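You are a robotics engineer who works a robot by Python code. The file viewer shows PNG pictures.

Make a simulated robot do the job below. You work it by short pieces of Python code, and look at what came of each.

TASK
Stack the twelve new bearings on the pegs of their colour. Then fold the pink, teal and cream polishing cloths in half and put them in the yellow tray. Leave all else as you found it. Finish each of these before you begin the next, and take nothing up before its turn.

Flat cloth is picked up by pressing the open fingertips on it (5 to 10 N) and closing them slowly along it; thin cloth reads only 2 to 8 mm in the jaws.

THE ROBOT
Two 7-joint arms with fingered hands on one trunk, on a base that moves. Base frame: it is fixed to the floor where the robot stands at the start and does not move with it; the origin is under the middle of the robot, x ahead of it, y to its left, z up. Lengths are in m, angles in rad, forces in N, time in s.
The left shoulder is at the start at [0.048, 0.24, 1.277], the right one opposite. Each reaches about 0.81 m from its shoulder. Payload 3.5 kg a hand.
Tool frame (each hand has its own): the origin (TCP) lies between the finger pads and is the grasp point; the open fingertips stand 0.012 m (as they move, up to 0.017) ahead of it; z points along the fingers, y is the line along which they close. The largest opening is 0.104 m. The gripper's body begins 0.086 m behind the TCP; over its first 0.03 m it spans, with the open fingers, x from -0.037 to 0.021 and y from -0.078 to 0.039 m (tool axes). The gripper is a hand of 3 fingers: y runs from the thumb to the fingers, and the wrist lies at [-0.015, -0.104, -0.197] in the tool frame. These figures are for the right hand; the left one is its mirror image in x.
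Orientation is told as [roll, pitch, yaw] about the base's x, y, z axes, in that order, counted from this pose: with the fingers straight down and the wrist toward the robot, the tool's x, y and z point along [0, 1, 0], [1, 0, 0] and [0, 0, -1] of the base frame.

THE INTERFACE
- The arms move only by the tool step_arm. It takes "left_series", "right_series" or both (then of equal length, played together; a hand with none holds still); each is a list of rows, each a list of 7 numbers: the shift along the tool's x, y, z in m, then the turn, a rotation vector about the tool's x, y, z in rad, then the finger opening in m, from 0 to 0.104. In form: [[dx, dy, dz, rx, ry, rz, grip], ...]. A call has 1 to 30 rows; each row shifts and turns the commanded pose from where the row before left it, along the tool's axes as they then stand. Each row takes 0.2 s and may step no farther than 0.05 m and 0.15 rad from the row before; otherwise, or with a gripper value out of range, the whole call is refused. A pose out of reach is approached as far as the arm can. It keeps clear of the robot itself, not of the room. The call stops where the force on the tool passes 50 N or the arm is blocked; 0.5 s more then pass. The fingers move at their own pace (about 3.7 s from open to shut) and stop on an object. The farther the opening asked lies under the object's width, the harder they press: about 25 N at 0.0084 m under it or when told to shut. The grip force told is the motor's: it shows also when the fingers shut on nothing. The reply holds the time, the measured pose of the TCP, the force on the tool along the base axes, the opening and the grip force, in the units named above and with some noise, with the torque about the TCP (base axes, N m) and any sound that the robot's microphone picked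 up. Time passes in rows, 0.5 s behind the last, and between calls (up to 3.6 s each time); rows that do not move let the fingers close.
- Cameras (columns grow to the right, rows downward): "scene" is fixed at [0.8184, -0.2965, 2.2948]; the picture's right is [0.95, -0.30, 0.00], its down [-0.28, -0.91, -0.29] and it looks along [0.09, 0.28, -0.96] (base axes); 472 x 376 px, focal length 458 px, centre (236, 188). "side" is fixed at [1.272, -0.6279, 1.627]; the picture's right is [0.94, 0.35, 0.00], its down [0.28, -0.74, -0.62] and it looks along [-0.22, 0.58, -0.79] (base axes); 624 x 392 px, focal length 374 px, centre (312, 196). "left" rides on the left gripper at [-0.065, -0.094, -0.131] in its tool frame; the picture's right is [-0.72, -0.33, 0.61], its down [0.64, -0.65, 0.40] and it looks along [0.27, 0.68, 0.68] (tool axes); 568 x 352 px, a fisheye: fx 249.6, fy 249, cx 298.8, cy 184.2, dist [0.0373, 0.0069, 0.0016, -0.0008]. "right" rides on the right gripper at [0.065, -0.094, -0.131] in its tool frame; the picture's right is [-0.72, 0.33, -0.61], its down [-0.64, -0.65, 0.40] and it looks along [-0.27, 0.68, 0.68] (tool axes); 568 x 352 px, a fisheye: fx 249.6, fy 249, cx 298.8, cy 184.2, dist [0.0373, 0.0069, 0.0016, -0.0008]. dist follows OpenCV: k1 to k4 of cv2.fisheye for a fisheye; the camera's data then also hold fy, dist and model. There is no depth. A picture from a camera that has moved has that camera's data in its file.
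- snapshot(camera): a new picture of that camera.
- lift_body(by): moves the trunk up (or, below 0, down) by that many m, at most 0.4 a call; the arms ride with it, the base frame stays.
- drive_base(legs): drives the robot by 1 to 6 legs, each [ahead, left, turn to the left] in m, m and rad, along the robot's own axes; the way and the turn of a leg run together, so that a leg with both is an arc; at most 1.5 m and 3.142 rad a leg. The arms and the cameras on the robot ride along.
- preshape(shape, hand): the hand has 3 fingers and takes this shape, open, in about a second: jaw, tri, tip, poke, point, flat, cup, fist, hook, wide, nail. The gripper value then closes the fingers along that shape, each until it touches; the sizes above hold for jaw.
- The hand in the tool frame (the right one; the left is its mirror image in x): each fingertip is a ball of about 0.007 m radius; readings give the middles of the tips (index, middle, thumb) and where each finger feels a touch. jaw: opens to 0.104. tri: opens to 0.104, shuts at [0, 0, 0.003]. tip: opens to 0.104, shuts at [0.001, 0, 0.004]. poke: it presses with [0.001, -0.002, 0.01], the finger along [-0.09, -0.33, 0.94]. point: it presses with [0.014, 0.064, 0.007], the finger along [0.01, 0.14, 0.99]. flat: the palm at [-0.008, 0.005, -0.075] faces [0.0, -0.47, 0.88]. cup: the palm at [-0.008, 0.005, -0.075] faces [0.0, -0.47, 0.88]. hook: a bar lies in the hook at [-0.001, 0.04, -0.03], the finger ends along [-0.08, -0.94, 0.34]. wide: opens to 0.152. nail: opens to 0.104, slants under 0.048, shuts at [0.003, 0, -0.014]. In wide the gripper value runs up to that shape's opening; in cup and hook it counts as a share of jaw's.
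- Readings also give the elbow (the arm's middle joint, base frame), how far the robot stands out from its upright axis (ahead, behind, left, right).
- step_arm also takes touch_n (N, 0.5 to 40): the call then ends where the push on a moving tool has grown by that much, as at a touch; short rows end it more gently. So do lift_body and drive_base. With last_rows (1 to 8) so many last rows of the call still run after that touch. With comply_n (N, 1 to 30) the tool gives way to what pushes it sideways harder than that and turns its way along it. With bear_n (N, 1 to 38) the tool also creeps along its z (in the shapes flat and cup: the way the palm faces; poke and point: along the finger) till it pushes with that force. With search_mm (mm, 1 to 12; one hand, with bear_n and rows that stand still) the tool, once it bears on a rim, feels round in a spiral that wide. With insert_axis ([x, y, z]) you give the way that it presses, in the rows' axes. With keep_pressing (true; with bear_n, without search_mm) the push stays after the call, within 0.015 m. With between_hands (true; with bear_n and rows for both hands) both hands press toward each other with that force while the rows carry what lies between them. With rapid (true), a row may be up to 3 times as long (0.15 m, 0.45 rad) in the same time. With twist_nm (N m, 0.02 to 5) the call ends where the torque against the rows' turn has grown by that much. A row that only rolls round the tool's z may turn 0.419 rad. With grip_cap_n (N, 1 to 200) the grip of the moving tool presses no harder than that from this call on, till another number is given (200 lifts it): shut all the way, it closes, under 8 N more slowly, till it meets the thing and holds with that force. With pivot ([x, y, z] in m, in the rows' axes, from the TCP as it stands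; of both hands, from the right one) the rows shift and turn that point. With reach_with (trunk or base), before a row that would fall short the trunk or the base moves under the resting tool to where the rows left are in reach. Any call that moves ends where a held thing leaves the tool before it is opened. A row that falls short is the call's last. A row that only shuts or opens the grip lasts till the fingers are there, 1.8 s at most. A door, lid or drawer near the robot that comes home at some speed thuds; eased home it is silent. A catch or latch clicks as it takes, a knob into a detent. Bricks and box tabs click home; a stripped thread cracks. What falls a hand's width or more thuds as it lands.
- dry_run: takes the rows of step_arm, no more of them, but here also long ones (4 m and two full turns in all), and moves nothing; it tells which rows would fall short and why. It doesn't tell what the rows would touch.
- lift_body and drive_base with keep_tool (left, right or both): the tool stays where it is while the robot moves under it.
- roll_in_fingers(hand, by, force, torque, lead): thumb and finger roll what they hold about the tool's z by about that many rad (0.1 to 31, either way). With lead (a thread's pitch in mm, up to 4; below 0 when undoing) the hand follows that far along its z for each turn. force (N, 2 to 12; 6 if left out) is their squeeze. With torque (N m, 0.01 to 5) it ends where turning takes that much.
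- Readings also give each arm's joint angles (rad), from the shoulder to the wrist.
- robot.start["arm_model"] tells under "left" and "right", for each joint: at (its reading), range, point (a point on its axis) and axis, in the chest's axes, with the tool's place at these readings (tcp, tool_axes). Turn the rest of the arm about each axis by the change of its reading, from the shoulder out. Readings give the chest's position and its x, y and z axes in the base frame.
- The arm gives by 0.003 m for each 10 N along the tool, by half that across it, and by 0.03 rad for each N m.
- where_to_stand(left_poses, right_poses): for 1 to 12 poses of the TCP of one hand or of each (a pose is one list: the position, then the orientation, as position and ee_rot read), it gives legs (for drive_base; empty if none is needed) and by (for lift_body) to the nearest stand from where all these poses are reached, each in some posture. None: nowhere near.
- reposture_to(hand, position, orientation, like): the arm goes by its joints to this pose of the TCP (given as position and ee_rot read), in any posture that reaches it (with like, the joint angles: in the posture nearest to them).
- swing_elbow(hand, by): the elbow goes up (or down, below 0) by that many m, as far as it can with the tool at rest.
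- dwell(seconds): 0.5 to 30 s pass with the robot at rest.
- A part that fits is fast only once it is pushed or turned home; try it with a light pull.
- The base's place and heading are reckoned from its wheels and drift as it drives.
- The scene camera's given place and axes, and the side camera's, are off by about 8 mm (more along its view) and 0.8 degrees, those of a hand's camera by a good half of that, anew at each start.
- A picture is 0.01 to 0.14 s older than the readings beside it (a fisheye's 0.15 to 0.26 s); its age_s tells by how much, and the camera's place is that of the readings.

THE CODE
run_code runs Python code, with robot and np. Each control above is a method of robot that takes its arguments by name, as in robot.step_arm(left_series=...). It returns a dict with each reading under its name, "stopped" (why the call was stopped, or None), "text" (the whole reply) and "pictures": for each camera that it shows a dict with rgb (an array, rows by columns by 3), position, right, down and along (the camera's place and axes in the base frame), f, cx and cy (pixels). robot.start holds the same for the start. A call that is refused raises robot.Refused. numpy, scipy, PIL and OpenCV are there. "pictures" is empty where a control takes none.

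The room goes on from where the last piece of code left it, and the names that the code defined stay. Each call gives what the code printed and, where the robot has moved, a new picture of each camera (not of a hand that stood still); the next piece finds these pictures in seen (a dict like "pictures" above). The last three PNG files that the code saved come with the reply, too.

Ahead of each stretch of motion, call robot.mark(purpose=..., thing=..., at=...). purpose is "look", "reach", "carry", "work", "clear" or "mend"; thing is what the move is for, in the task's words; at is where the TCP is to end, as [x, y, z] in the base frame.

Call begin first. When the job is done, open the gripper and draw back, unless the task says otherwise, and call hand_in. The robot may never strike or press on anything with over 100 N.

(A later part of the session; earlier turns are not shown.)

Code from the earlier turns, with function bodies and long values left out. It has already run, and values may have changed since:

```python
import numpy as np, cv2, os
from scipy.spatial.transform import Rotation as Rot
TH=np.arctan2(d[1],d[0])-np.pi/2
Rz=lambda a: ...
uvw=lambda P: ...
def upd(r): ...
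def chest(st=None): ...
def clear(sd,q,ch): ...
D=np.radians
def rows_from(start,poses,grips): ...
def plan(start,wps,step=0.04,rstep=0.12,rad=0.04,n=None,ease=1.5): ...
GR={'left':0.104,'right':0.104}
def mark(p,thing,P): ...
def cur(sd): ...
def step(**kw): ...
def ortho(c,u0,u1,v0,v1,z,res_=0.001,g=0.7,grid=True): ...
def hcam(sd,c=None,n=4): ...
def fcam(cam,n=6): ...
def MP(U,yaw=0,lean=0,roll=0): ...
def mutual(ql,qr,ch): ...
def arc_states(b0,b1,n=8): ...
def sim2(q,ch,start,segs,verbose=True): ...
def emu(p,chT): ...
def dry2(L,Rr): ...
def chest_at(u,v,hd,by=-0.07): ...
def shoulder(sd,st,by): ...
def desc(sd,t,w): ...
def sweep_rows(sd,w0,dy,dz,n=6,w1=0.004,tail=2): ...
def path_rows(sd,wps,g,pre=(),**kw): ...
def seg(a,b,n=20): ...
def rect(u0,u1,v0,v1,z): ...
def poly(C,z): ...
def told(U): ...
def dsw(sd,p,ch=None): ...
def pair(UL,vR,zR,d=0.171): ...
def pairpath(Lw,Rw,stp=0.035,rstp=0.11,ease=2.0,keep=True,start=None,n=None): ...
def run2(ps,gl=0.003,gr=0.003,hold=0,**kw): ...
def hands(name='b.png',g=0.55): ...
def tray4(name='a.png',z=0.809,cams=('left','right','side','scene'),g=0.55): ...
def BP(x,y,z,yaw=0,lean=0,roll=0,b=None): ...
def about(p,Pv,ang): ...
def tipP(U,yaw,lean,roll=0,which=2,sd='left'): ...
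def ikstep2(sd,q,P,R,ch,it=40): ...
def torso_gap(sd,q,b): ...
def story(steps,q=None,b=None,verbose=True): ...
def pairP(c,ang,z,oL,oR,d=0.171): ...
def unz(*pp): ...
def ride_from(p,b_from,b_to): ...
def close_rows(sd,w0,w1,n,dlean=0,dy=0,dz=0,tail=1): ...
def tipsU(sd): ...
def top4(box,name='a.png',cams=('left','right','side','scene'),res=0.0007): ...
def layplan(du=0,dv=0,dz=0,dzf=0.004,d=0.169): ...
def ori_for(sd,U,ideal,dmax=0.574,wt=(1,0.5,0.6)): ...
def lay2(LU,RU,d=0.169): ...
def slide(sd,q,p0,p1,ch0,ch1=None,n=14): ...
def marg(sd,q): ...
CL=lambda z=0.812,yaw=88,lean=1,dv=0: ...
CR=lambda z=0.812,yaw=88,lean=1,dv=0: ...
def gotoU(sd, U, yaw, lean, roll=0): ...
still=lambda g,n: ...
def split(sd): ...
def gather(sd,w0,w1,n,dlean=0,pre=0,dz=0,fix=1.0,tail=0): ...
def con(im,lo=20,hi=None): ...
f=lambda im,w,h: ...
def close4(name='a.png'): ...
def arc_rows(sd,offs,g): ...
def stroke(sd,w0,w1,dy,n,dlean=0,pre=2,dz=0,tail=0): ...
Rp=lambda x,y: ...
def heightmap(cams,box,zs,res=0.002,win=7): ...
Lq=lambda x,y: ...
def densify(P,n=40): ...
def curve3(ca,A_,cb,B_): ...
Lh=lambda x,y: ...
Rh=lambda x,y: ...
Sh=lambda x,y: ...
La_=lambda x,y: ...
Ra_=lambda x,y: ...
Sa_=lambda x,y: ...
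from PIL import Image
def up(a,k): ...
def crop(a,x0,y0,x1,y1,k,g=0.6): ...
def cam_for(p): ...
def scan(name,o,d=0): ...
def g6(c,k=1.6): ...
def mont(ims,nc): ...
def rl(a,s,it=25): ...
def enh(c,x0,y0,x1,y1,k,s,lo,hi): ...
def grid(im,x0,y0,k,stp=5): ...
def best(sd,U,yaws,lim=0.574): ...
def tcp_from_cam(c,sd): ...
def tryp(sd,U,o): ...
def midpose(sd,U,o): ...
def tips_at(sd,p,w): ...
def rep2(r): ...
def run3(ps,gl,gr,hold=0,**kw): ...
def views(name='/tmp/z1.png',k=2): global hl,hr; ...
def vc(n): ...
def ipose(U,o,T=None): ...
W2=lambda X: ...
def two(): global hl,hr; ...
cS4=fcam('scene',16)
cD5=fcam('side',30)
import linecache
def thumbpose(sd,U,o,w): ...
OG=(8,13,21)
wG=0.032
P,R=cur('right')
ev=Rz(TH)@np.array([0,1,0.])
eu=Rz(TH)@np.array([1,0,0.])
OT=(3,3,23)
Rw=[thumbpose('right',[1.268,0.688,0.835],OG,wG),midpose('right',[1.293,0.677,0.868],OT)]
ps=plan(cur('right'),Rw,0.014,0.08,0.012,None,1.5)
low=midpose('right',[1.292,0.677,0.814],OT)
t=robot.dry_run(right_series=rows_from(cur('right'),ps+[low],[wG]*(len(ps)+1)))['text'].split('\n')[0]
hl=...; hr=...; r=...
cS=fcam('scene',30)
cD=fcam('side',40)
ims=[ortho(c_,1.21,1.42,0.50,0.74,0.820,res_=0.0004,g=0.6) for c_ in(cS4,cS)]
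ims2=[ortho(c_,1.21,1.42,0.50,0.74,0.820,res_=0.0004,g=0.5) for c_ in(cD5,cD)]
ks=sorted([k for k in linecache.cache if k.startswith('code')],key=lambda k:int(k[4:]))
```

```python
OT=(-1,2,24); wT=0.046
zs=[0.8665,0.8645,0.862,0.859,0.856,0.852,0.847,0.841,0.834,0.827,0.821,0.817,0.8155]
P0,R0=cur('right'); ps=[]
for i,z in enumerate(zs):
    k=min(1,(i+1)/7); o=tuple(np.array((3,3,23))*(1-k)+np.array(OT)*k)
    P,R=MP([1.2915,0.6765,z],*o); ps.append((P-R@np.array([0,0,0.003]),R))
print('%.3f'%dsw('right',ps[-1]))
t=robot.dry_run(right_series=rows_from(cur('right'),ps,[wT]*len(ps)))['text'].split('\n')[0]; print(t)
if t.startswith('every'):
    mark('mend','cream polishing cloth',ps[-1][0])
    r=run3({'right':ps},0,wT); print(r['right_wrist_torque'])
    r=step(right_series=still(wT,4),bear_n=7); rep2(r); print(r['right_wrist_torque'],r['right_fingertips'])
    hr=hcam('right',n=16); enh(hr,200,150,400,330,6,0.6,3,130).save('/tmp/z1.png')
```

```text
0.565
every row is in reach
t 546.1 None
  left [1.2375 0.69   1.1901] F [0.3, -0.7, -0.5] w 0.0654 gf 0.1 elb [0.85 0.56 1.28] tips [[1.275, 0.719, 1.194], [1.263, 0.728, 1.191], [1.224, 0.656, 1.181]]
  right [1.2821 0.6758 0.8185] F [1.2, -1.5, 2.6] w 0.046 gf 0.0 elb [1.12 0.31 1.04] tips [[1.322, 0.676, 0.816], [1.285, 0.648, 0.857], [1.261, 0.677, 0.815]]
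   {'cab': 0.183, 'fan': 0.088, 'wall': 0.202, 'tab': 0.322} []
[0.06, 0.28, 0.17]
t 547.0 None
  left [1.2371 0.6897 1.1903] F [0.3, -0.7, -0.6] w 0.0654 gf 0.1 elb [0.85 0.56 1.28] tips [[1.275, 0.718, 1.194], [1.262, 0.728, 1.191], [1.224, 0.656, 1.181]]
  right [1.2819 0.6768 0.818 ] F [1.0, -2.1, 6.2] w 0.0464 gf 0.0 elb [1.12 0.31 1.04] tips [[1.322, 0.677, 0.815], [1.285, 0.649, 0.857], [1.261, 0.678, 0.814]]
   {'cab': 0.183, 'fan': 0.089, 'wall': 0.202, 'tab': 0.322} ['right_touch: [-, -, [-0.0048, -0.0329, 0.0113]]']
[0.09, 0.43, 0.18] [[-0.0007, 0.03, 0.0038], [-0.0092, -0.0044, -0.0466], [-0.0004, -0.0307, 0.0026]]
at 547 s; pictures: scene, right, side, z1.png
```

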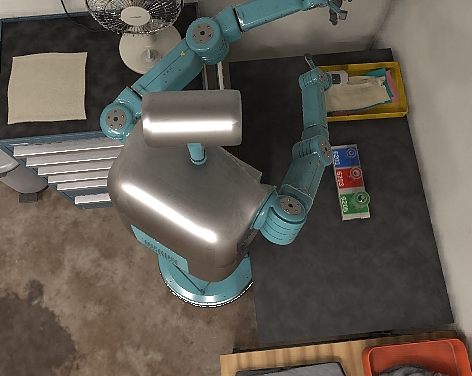

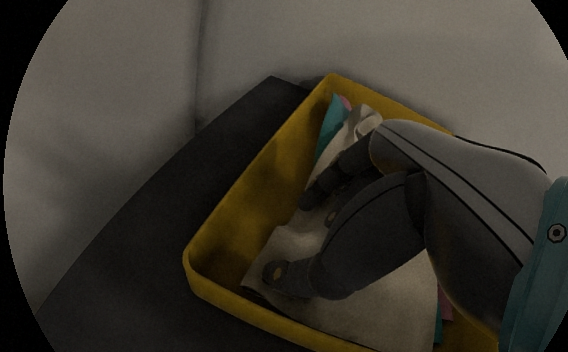

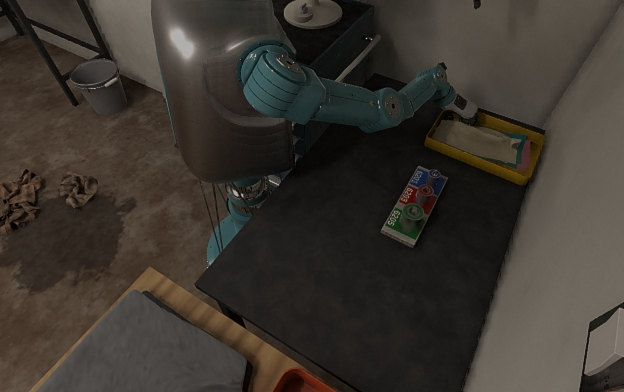

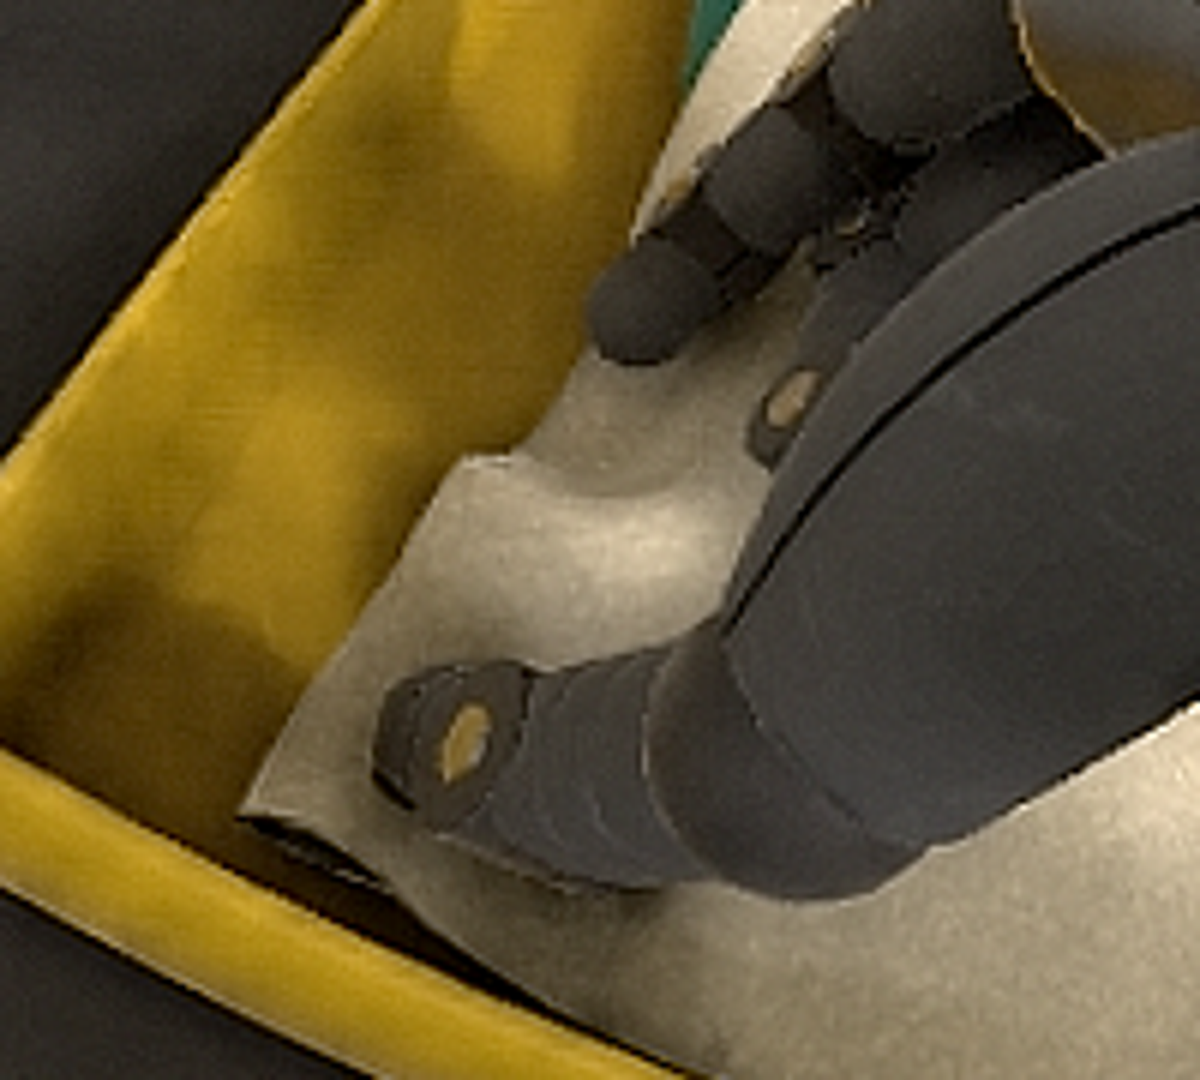

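```python
P,R=cur('right'); th=P+R@np.array([0,-0.0307,0.0026]); hy=R[:,1]*[1,1,0]; hy/=np.linalg.norm(hy); ax=np.cross(hy,[0,0,1])
ps=[]; gs=[]
for k,kl in((0.6,0.2),(1,0.7),(1,1),(1,1)):
    Rr=Rot.from_rotvec(ax*D(-1.6)*kl).as_matrix()@Rz(D(-3.5)*k); ps.append((th+Rr@(P-th)+[0,0,-0.0008],Rr@R)); gs.append(wT)
P1,R1=ps[-1]; hy=R1[:,1]*[1,1,0]; hy/=np.linalg.norm(hy); w1=0.024
for i in range(7):
    s=(i+1)/7; ps.append((P1+hy*(wT-w1)/2*s,R1)); gs.append(wT+(w1-wT)*s)
ps.append(ps[-1]); gs.append(w1)
print(tips_at('right',ps[3],wT).tolist(),'%.3f'%dsw('right',ps[-1]))
mark('mend','cream polishing cloth',ps[-1][0])
r=run3({'right':ps},0,gs,bear_n=7,grip_cap_n=8); print(r['right_wrist_torque'],r['right_fingertips'])
hr=hcam('right',n=16); enh(hr,200,150,400,330,6,0.6,3,130).save('/tmp/z1.png')
```

```text
[[1.322, 0.679, 0.815], [1.321, 0.664, 0.808], [1.262, 0.678, 0.813]] 0.574
t 549.9 None
  left [1.2371 0.6898 1.1903] F [0.1, 0.1, -0.2] w 0.0654 gf 0.2 elb [0.85 0.56 1.28] tips [[1.275, 0.718, 1.194], [1.262, 0.728, 1.191], [1.224, 0.656, 1.181]]
  right [1.2929 0.6757 0.8156] F [1.4, -1.3, 6.9] w 0.019 gf 1.3 elb [1.11 0.33 1.06] tips [[1.317, 0.677, 0.813], [1.295, 0.646, 0.861], [1.288, 0.679, 0.814]]
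   {'cab': 0.183, 'fan': 0.089, 'wall': 0.202, 'tab': 0.322} []
[0.06, 0.34, 0.13] [[0.0011, 0.0139, 0.0034], [-0.0091, -0.0046, -0.0539], [0.0013, -0.0144, 0.0021]]
at 550 s; pictures: scene, right, side, z1.png
```

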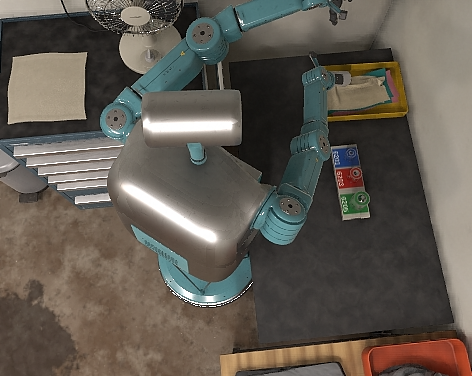

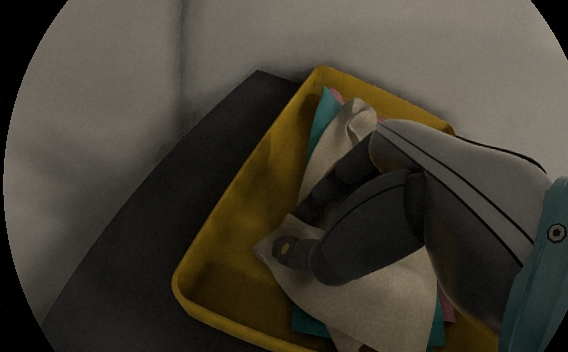

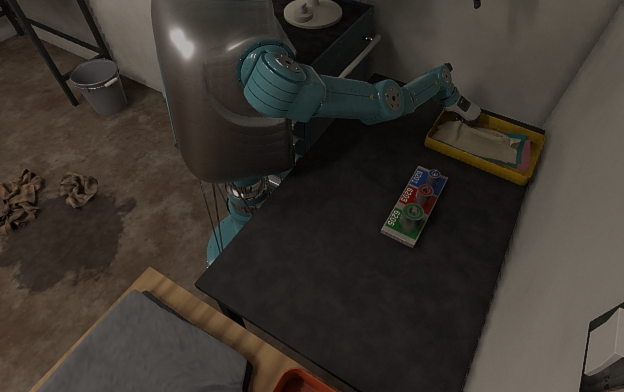

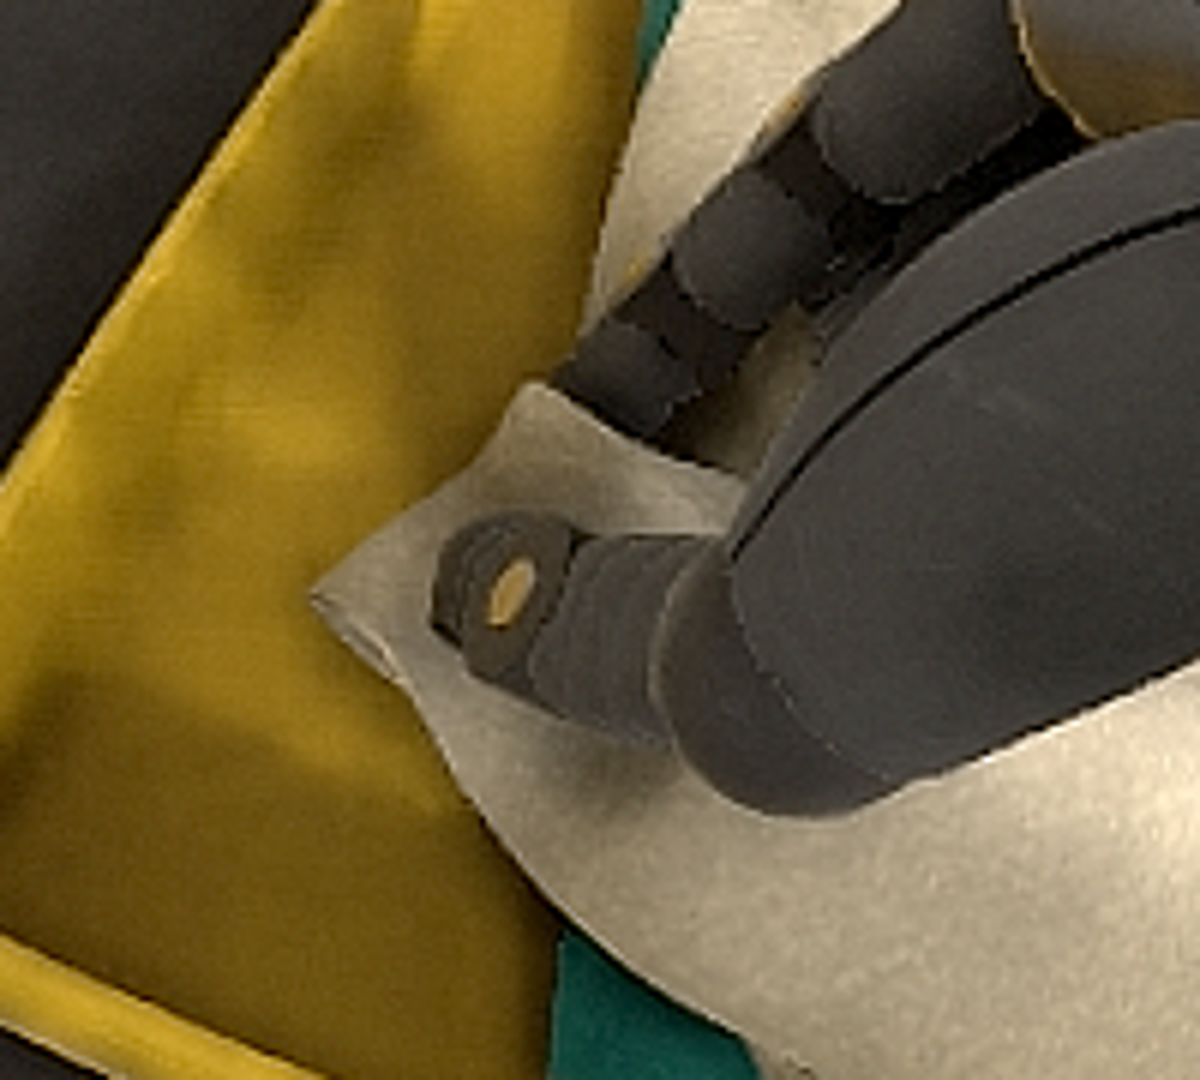

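```python
mark('mend','cream polishing cloth',cur('right')[0])
r=step(right_series=gather('right',0.019,0.002,5,dlean=0.0,fix=0.6,tail=1)+still(0.0,2),bear_n=6,grip_cap_n=8); rep2(r); print(r['right_fingertips'])
hr=hcam('right',n=12); A=enh(hr,200,150,400,330,4,0.6,3,130)
if r['right_gripper_force']>3:
    P,R=cur('right'); ps={'right':[(P+[0,0,z],R) for z in(0.003,0.008,0.014,0.02,0.024)]}
    mark('mend','cream polishing cloth',ps['right'][-1][0])
    r=run3(ps,0,0.0); print(r['right_fingertips'])
hr=hcam('right',n=12); mont([A,enh(hr,200,150,400,330,4,0.6,3,130)],2).save('/tmp/z1.png')
cD=fcam('side',24); enh(cD,425,85,545,185,10,0.6,5,120).save('/tmp/z2.png')
```

```text
t 551.9 None
  left [1.2371 0.6899 1.1903] F [0.0, -0.3, -0.4] w 0.0654 gf 0.1 elb [0.85 0.56 1.28] tips [[1.275, 0.718, 1.194], [1.262, 0.728, 1.191], [1.224, 0.656, 1.181]]
  right [1.2974 0.676  0.8154] F [0.1, -0.8, 6.2] w 0.0091 gf 7.9 elb [1.11 0.33 1.06] tips [[1.315, 0.677, 0.813], [1.302, 0.646, 0.864], [1.299, 0.678, 0.814]]
   {'cab': 0.183, 'fan': 0.088, 'wall': 0.202, 'tab': 0.322} []
[[0.0011, 0.008, 0.0029], [-0.0076, -0.0024, -0.0572], [0.0013, -0.008, 0.0018]]
t 553.3 None
  left [1.2374 0.6902 1.1897] F [0.3, -0.1, -0.7] w 0.0654 gf 0.1 elb [0.85 0.56 1.28] tips [[1.275, 0.719, 1.193], [1.263, 0.729, 1.19], [1.224, 0.656, 1.181]]
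  right [1.2979 0.6739 0.8364] F [1.7, -1.3, 0.8] w 0.0091 gf 7.6 elb [1.13 0.32 1.06] tips [[1.316, 0.675, 0.834], [1.302, 0.644, 0.886], [1.3, 0.675, 0.835]]
   {'cab': 0.183, 'fan': 0.088, 'wall': 0.202, 'tab': 0.322} []
[[0.0011, 0.008, 0.0029], [-0.0076, -0.0024, -0.0572], [0.0004, -0.0072, 0.0014]]
at 553 s; pictures: scene, right, side, z1.png, z2.png
```

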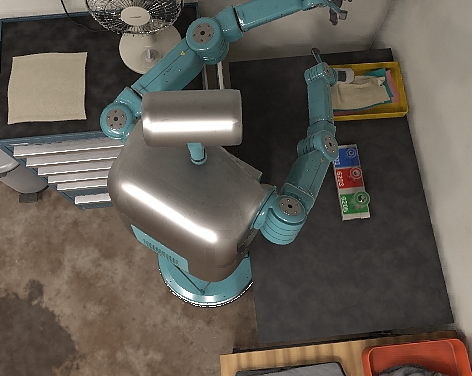

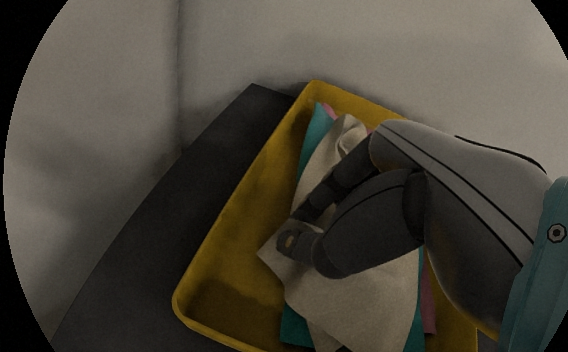

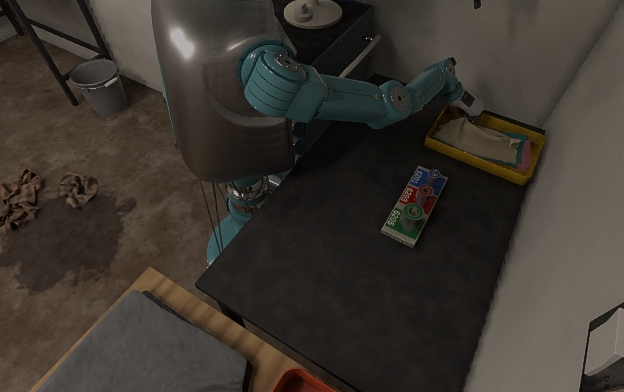

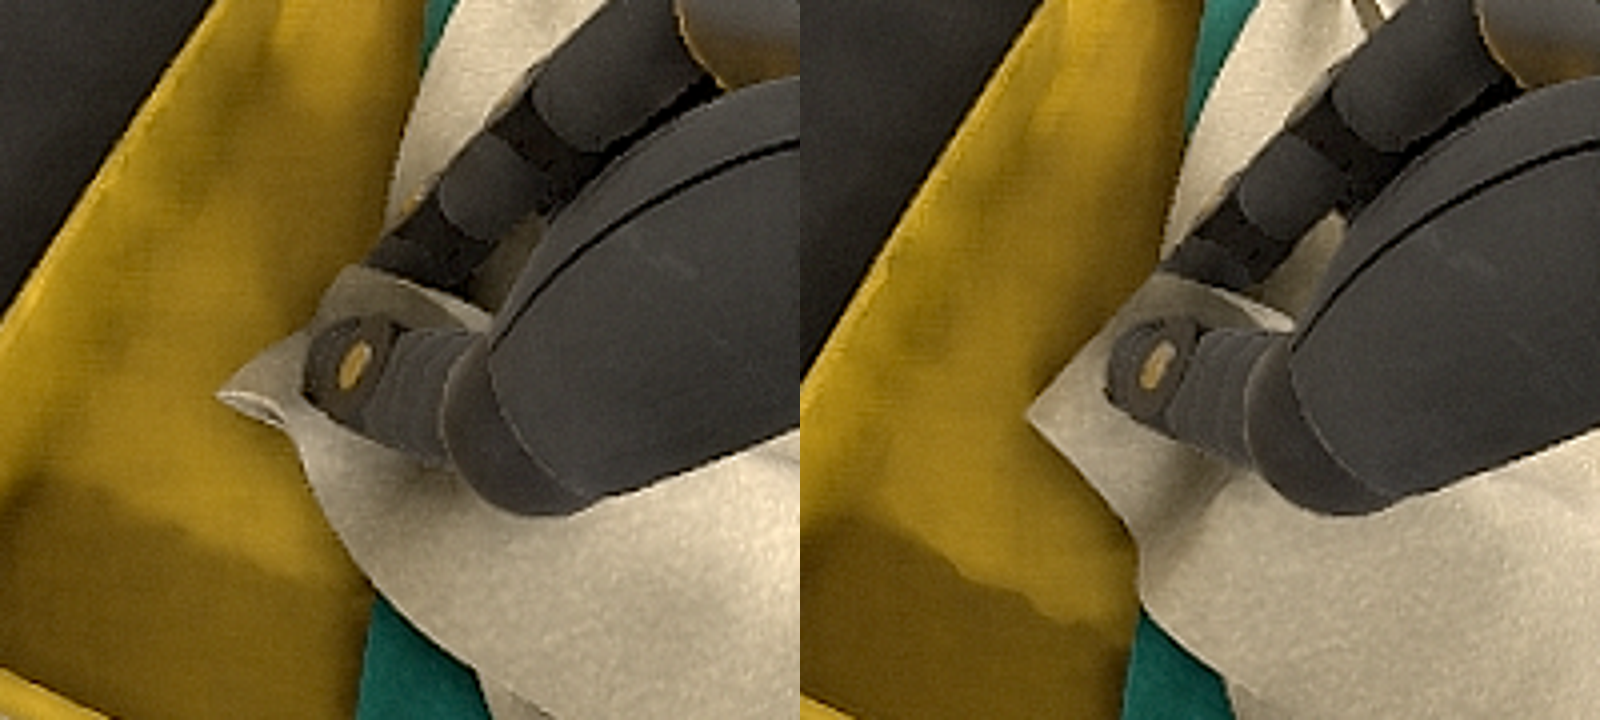

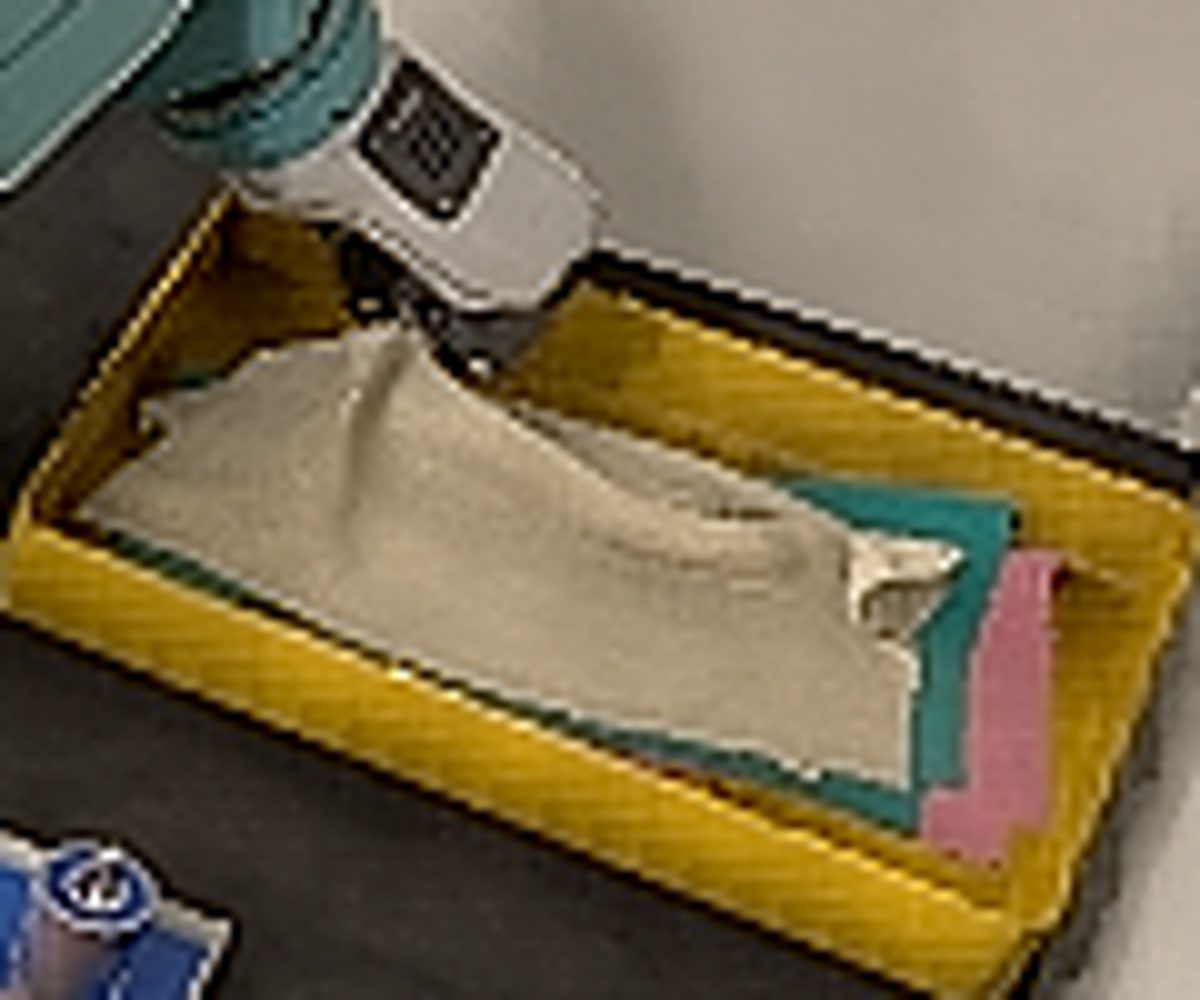

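```python
def tpose(U,o):
    P,R=MP(U,*o); return P-R@np.array([0.001,0,0.0025]),R
Lp=cur('left')
W1=[tpose([1.292,0.680,0.868],(0,2,20)),tpose([1.255,0.684,0.895],(8,3,15)),tpose([1.215,0.684,0.902],(16,3,11))]
W2_=[tpose([1.14,0.675,0.89],(28,2,6)),tpose([1.06,0.66,0.872],(38,0,3)),tpose([1.01,0.65,0.835],(42,0,3))]
q,w=story([('go',([Lp]*3,W1)),('go',([Lp]*3,W2_))])
ps=plan(cur('right'),W1,0.012,0.06,0.02,None,2); print(len(ps))
t=robot.dry_run(right_series=rows_from(cur('right'),ps,[0.0]*len(ps)))['text'].split('\n')[0]; print(t)
def pics(box=(0.93,1.55,0.42,0.82),z=0.81,res=0.0007):
    global hl,hr,cS,cD
    hl=hcam('left',n=12); hr=hcam('right',n=12); cS=fcam('scene',12); cD=fcam('side',20)
    mont([g6(hl,1.6),g6(hr,1.6)],2).save('/tmp/z1.png')
    enh(cD,370,50,560,190,7,0.6,5,120).save('/tmp/z2.png')
if t.startswith('every') and w>0.04:
    mark('mend','cream polishing cloth',ps[-1][0])
    r=run3({'right':ps},0,0.0); pics()
```

```text
go cab/fan/wall/mutual/torso [0.184 0.086 0.19  0.122 0.099] err 0.0001 
   L [1.24 0.69 1.19] elb [0.85 0.56 1.28] [ 1.96 -0.2  -1.43  0.57  1.17 -1.14  0.95] 
   R [1.21 0.68 0.9 ] elb [1.14 0.32 1.08] [ 1.21  0.02 -1.07  1.03  0.22 -1.45  1.54]
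go cab/fan/wall/mutual/torso [0.184 0.088 0.202 0.132 0.067] err 0.0001 
   L [1.24 0.69 1.19] elb [0.85 0.56 1.28] [ 1.96 -0.2  -1.43  0.57  1.17 -1.14  0.95] 
   R [1.   0.65 0.84] elb [1.08 0.32 1.03] [ 1.03 -0.11 -1.31  1.29  0.2  -1.53  1.46]
13
every row is in reach
t 556.3 None
  left [1.2375 0.6903 1.1899] F [0.1, -0.1, -0.4] w 0.0654 gf 0.0 elb [0.85 0.56 1.28] tips [[1.275, 0.719, 1.193], [1.263, 0.729, 1.19], [1.224, 0.656, 1.181]]
  right [1.2055 0.6828 0.9041] F [1.5, -0.5, 1.0] w 0.0091 gf 8.2 elb [1.14 0.32 1.07] tips [[1.222, 0.686, 0.902], [1.215, 0.664, 0.959], [1.208, 0.681, 0.902]]
   {'cab': 0.183, 'fan': 0.088, 'wall': 0.202, 'tab': 0.322} []
at 557 s; pictures: scene, right, side, z1.png, z2.png
```

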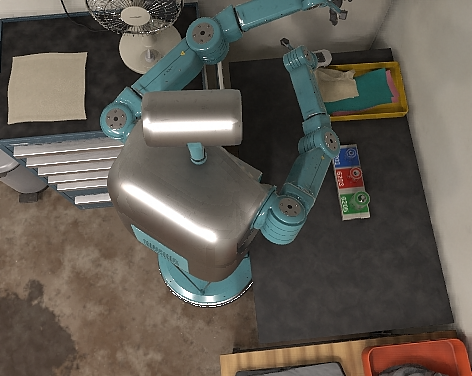

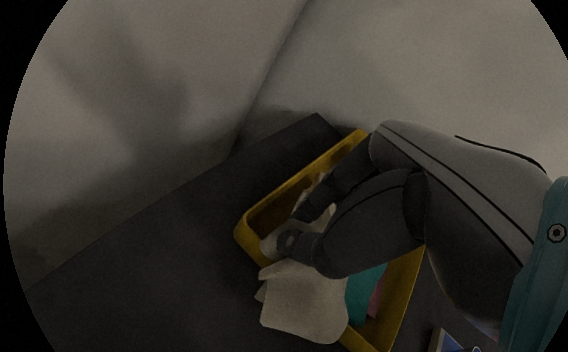

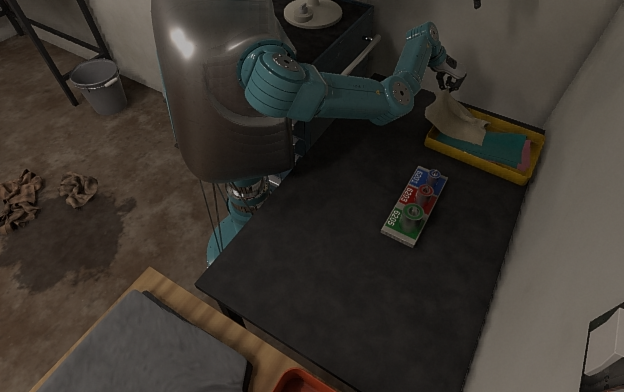

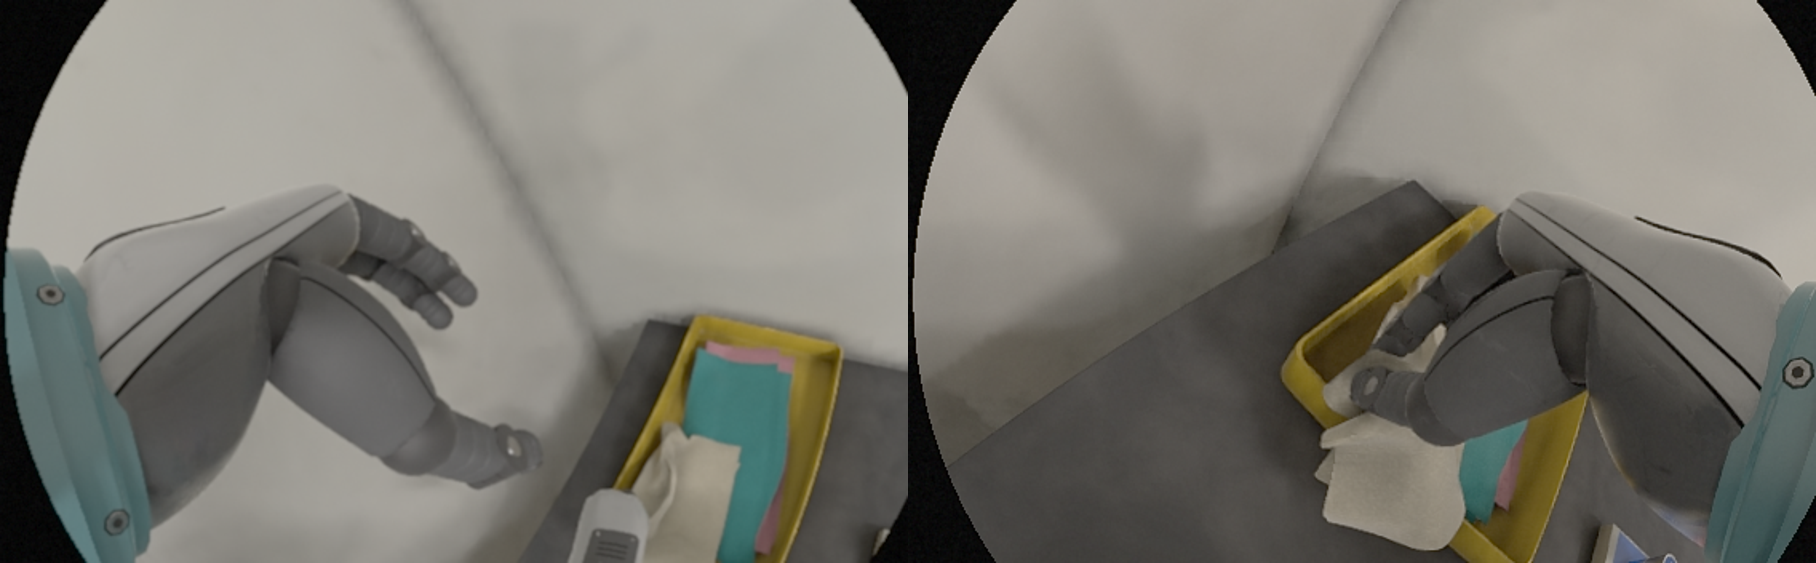

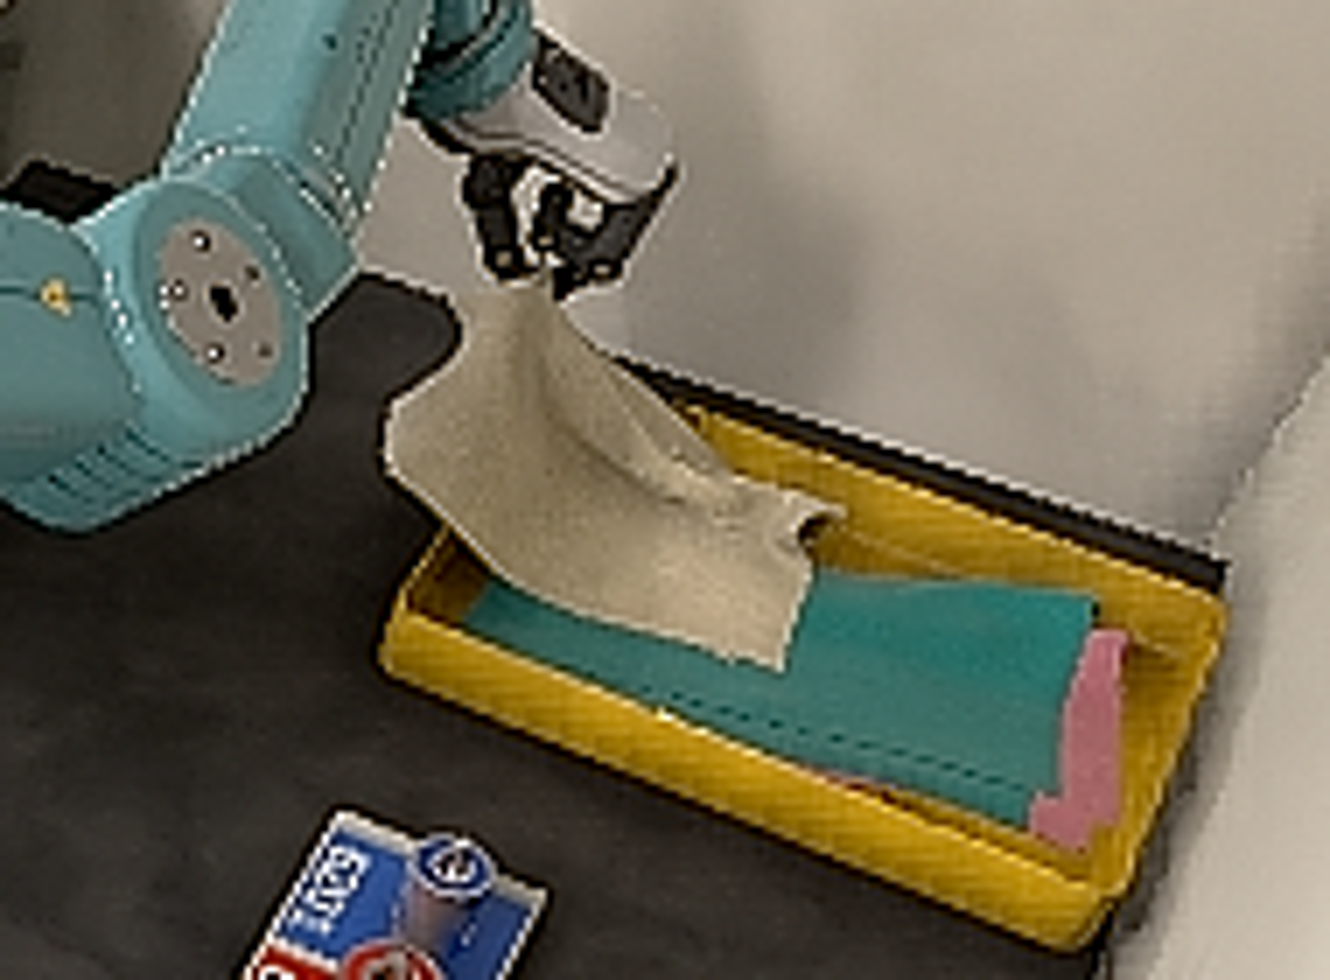

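```python
W2_=[tpose([1.13,0.684,0.895],(25,2,7)),tpose([1.06,0.682,0.885],(32,0,4)),tpose([1.025,0.682,0.878],(35,-1,3))]
q,w=story([('go',([Lp]*3,W2_))]); print(clear('right',q['right'],chest()))
q2,w2=story([('go',([Lp],[tpose([1.012,0.685,0.822],(36,-3,3))]))],q=q); print(clear('right',q2['right'],chest()))
ps=plan(cur('right'),W2_,0.018,0.06,0.02,None,2); print(len(ps))
t=robot.dry_run(right_series=rows_from(cur('right'),ps,[0.0]*len(ps)))['text'].split('\n')[0]; print(t)
if t.startswith('every') and w>0.04 and clear('right',q['right'],chest())['cab']>0.025:
    mark('mend','cream polishing cloth',ps[-1][0])
    r=run3({'right':ps},0,0.0); pics(); enh(cD,320,40,560,190,6,0.6,5,120).save('/tmp/z2.png')
```

```text
go cab/fan/wall/mutual/torso [0.184 0.086 0.199 0.115 0.067] err 0.0001 
   L [1.24 0.69 1.19] elb [0.85 0.56 1.28] [ 1.96 -0.2  -1.43  0.57  1.17 -1.14  0.95] 
   R [1.02 0.68 0.88] elb [1.07 0.35 1.06] [ 1.13 -0.23 -1.2   1.11  0.22 -1.58  1.44]
{'cab': 0.059, 'fan': 0.115, 'wall': 0.227, 'tab': 0.087}
go cab/fan/wall/mutual/torso [0.184 0.088 0.202 0.122 0.05 ] err 0.0001 
   L [1.24 0.69 1.19] elb [0.85 0.56 1.28] [ 1.96 -0.2  -1.43  0.57  1.17 -1.14  0.95] 
   R [1.   0.68 0.82] elb [1.04 0.35 1.05] [ 1.07 -0.29 -1.24  0.92  0.21 -1.42  1.45]
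{'cab': 0.041, 'fan': 0.106, 'wall': 0.223, 'tab': 0.069}
13
every row is in reach
t 559.9 None
  left [1.2375 0.6903 1.1899] F [0.0, 0.0, -0.9] w 0.0654 gf 0.0 elb [0.85 0.56 1.28] tips [[1.275, 0.719, 1.193], [1.263, 0.729, 1.19], [1.224, 0.656, 1.181]]
  right [1.0161 0.6807 0.8805] F [1.1, -0.5, 0.6] w 0.0087 gf 7.9 elb [1.09 0.36 1.1 ] tips [[1.032, 0.686, 0.878], [1.03, 0.671, 0.937], [1.02, 0.677, 0.879]]
   {'cab': 0.183, 'fan': 0.088, 'wall': 0.201, 'tab': 0.322} []
at 560 s; pictures: scene, right, side, z1.png, z2.png
```

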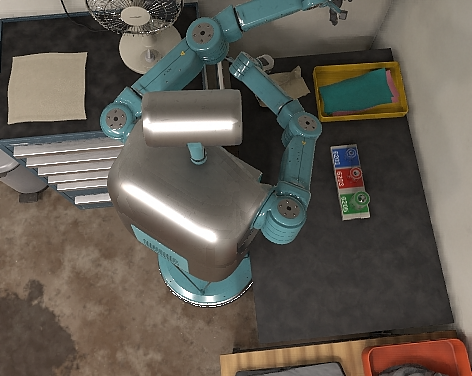

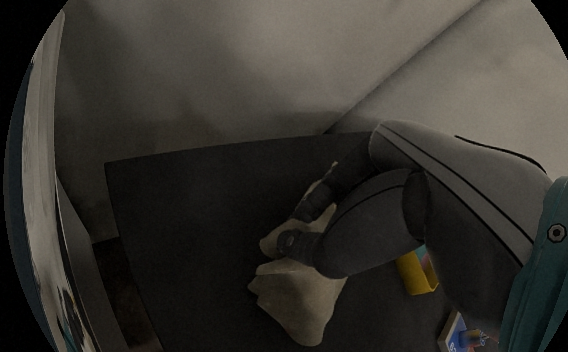

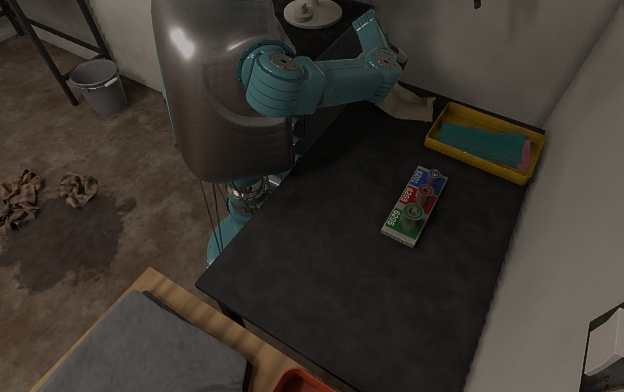

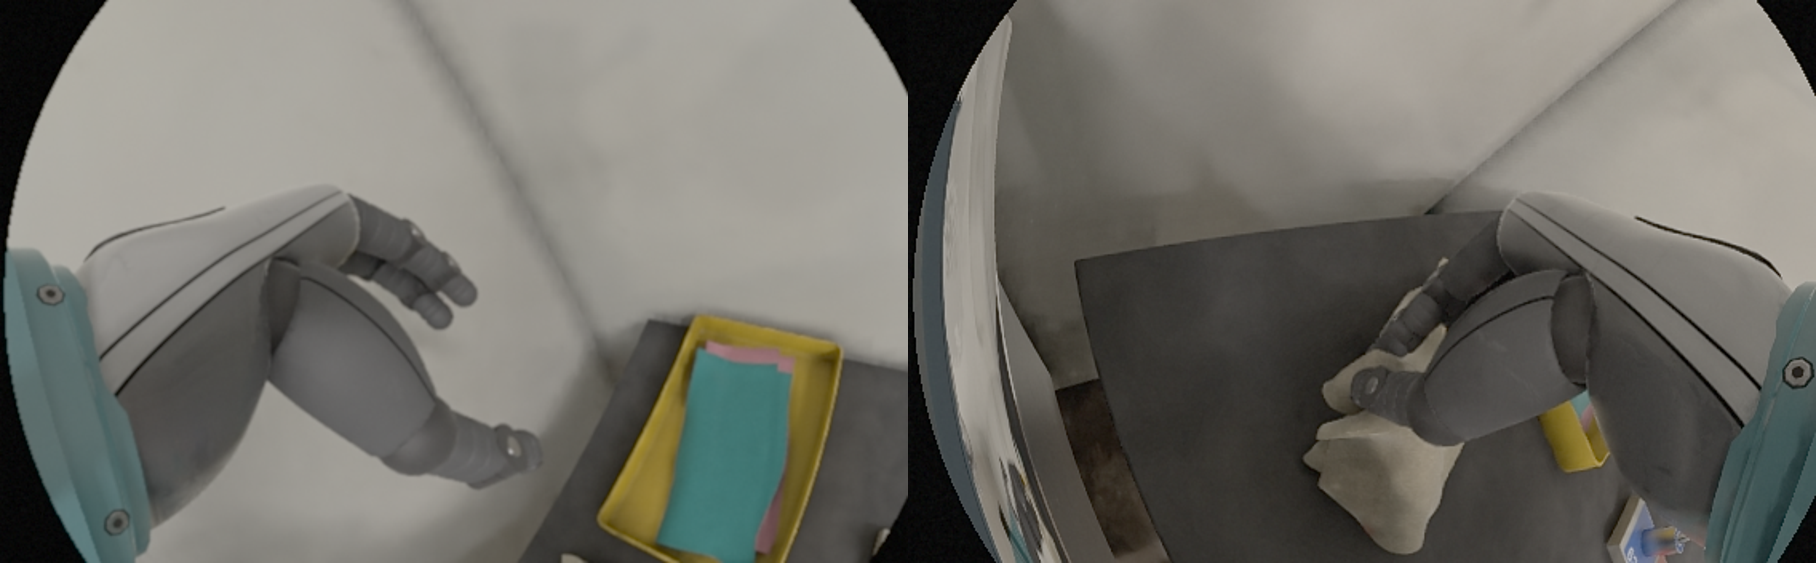

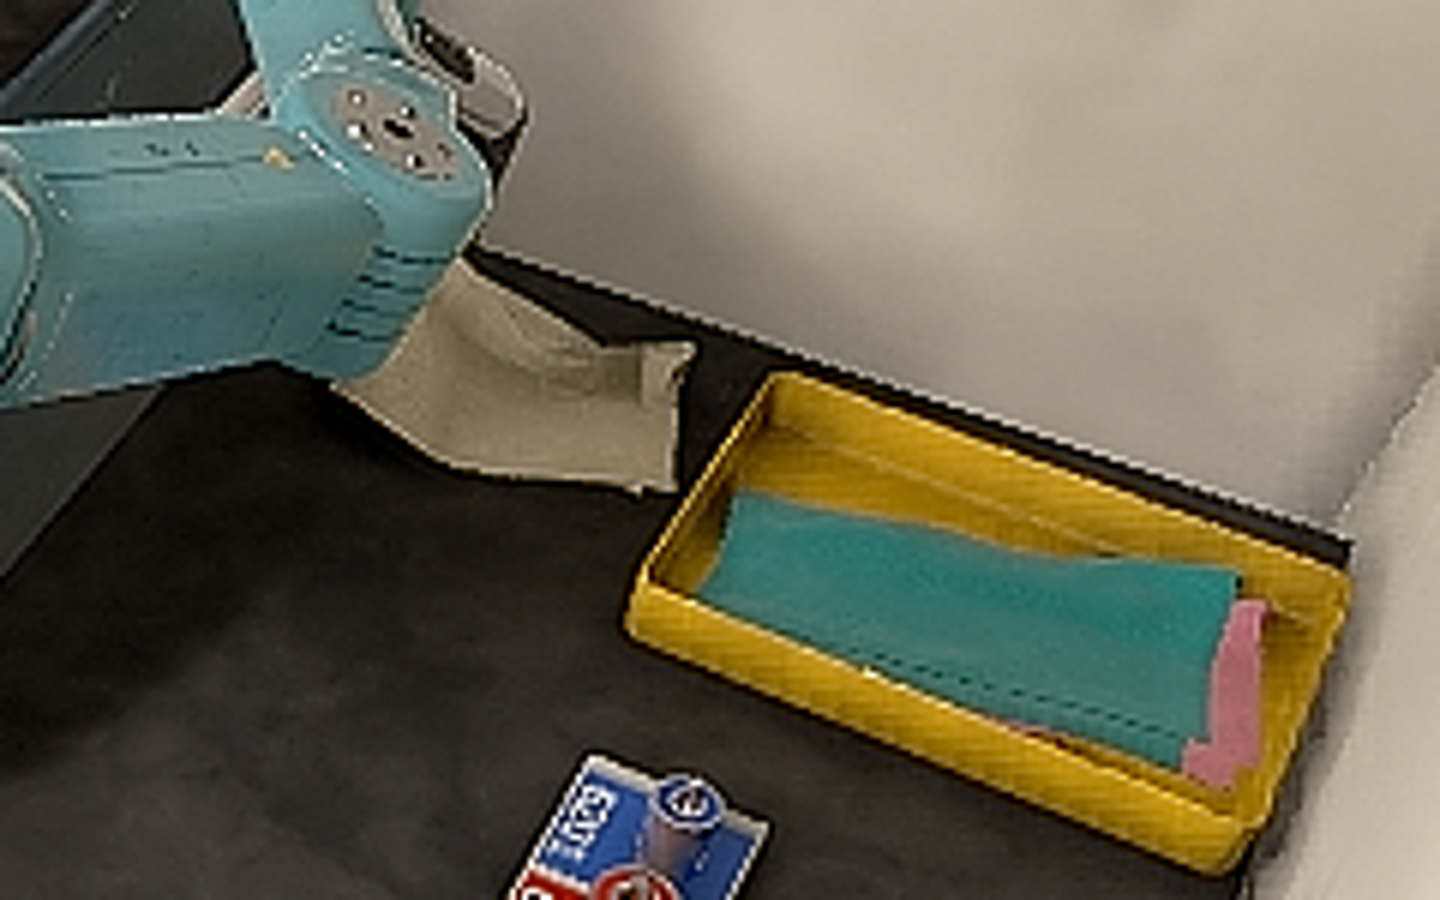

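```python
hr=hcam('right',n=30)
enh(hr,220,150,400,344,6,0.6,3,110).save('/tmp/z1.png')
ims=[ortho(c_,0.92,1.27,0.48,0.82,0.803,res_=0.0006,g=0.5) for c_ in(hr,cS,cD)]
Image.fromarray(np.concatenate(ims,1)).save('/tmp/z2.png'); print(uvw(hr['position']))
```

```text
[0.921  0.6764 1.0124]
at 560 s; pictures: z1.png, z2.png
```

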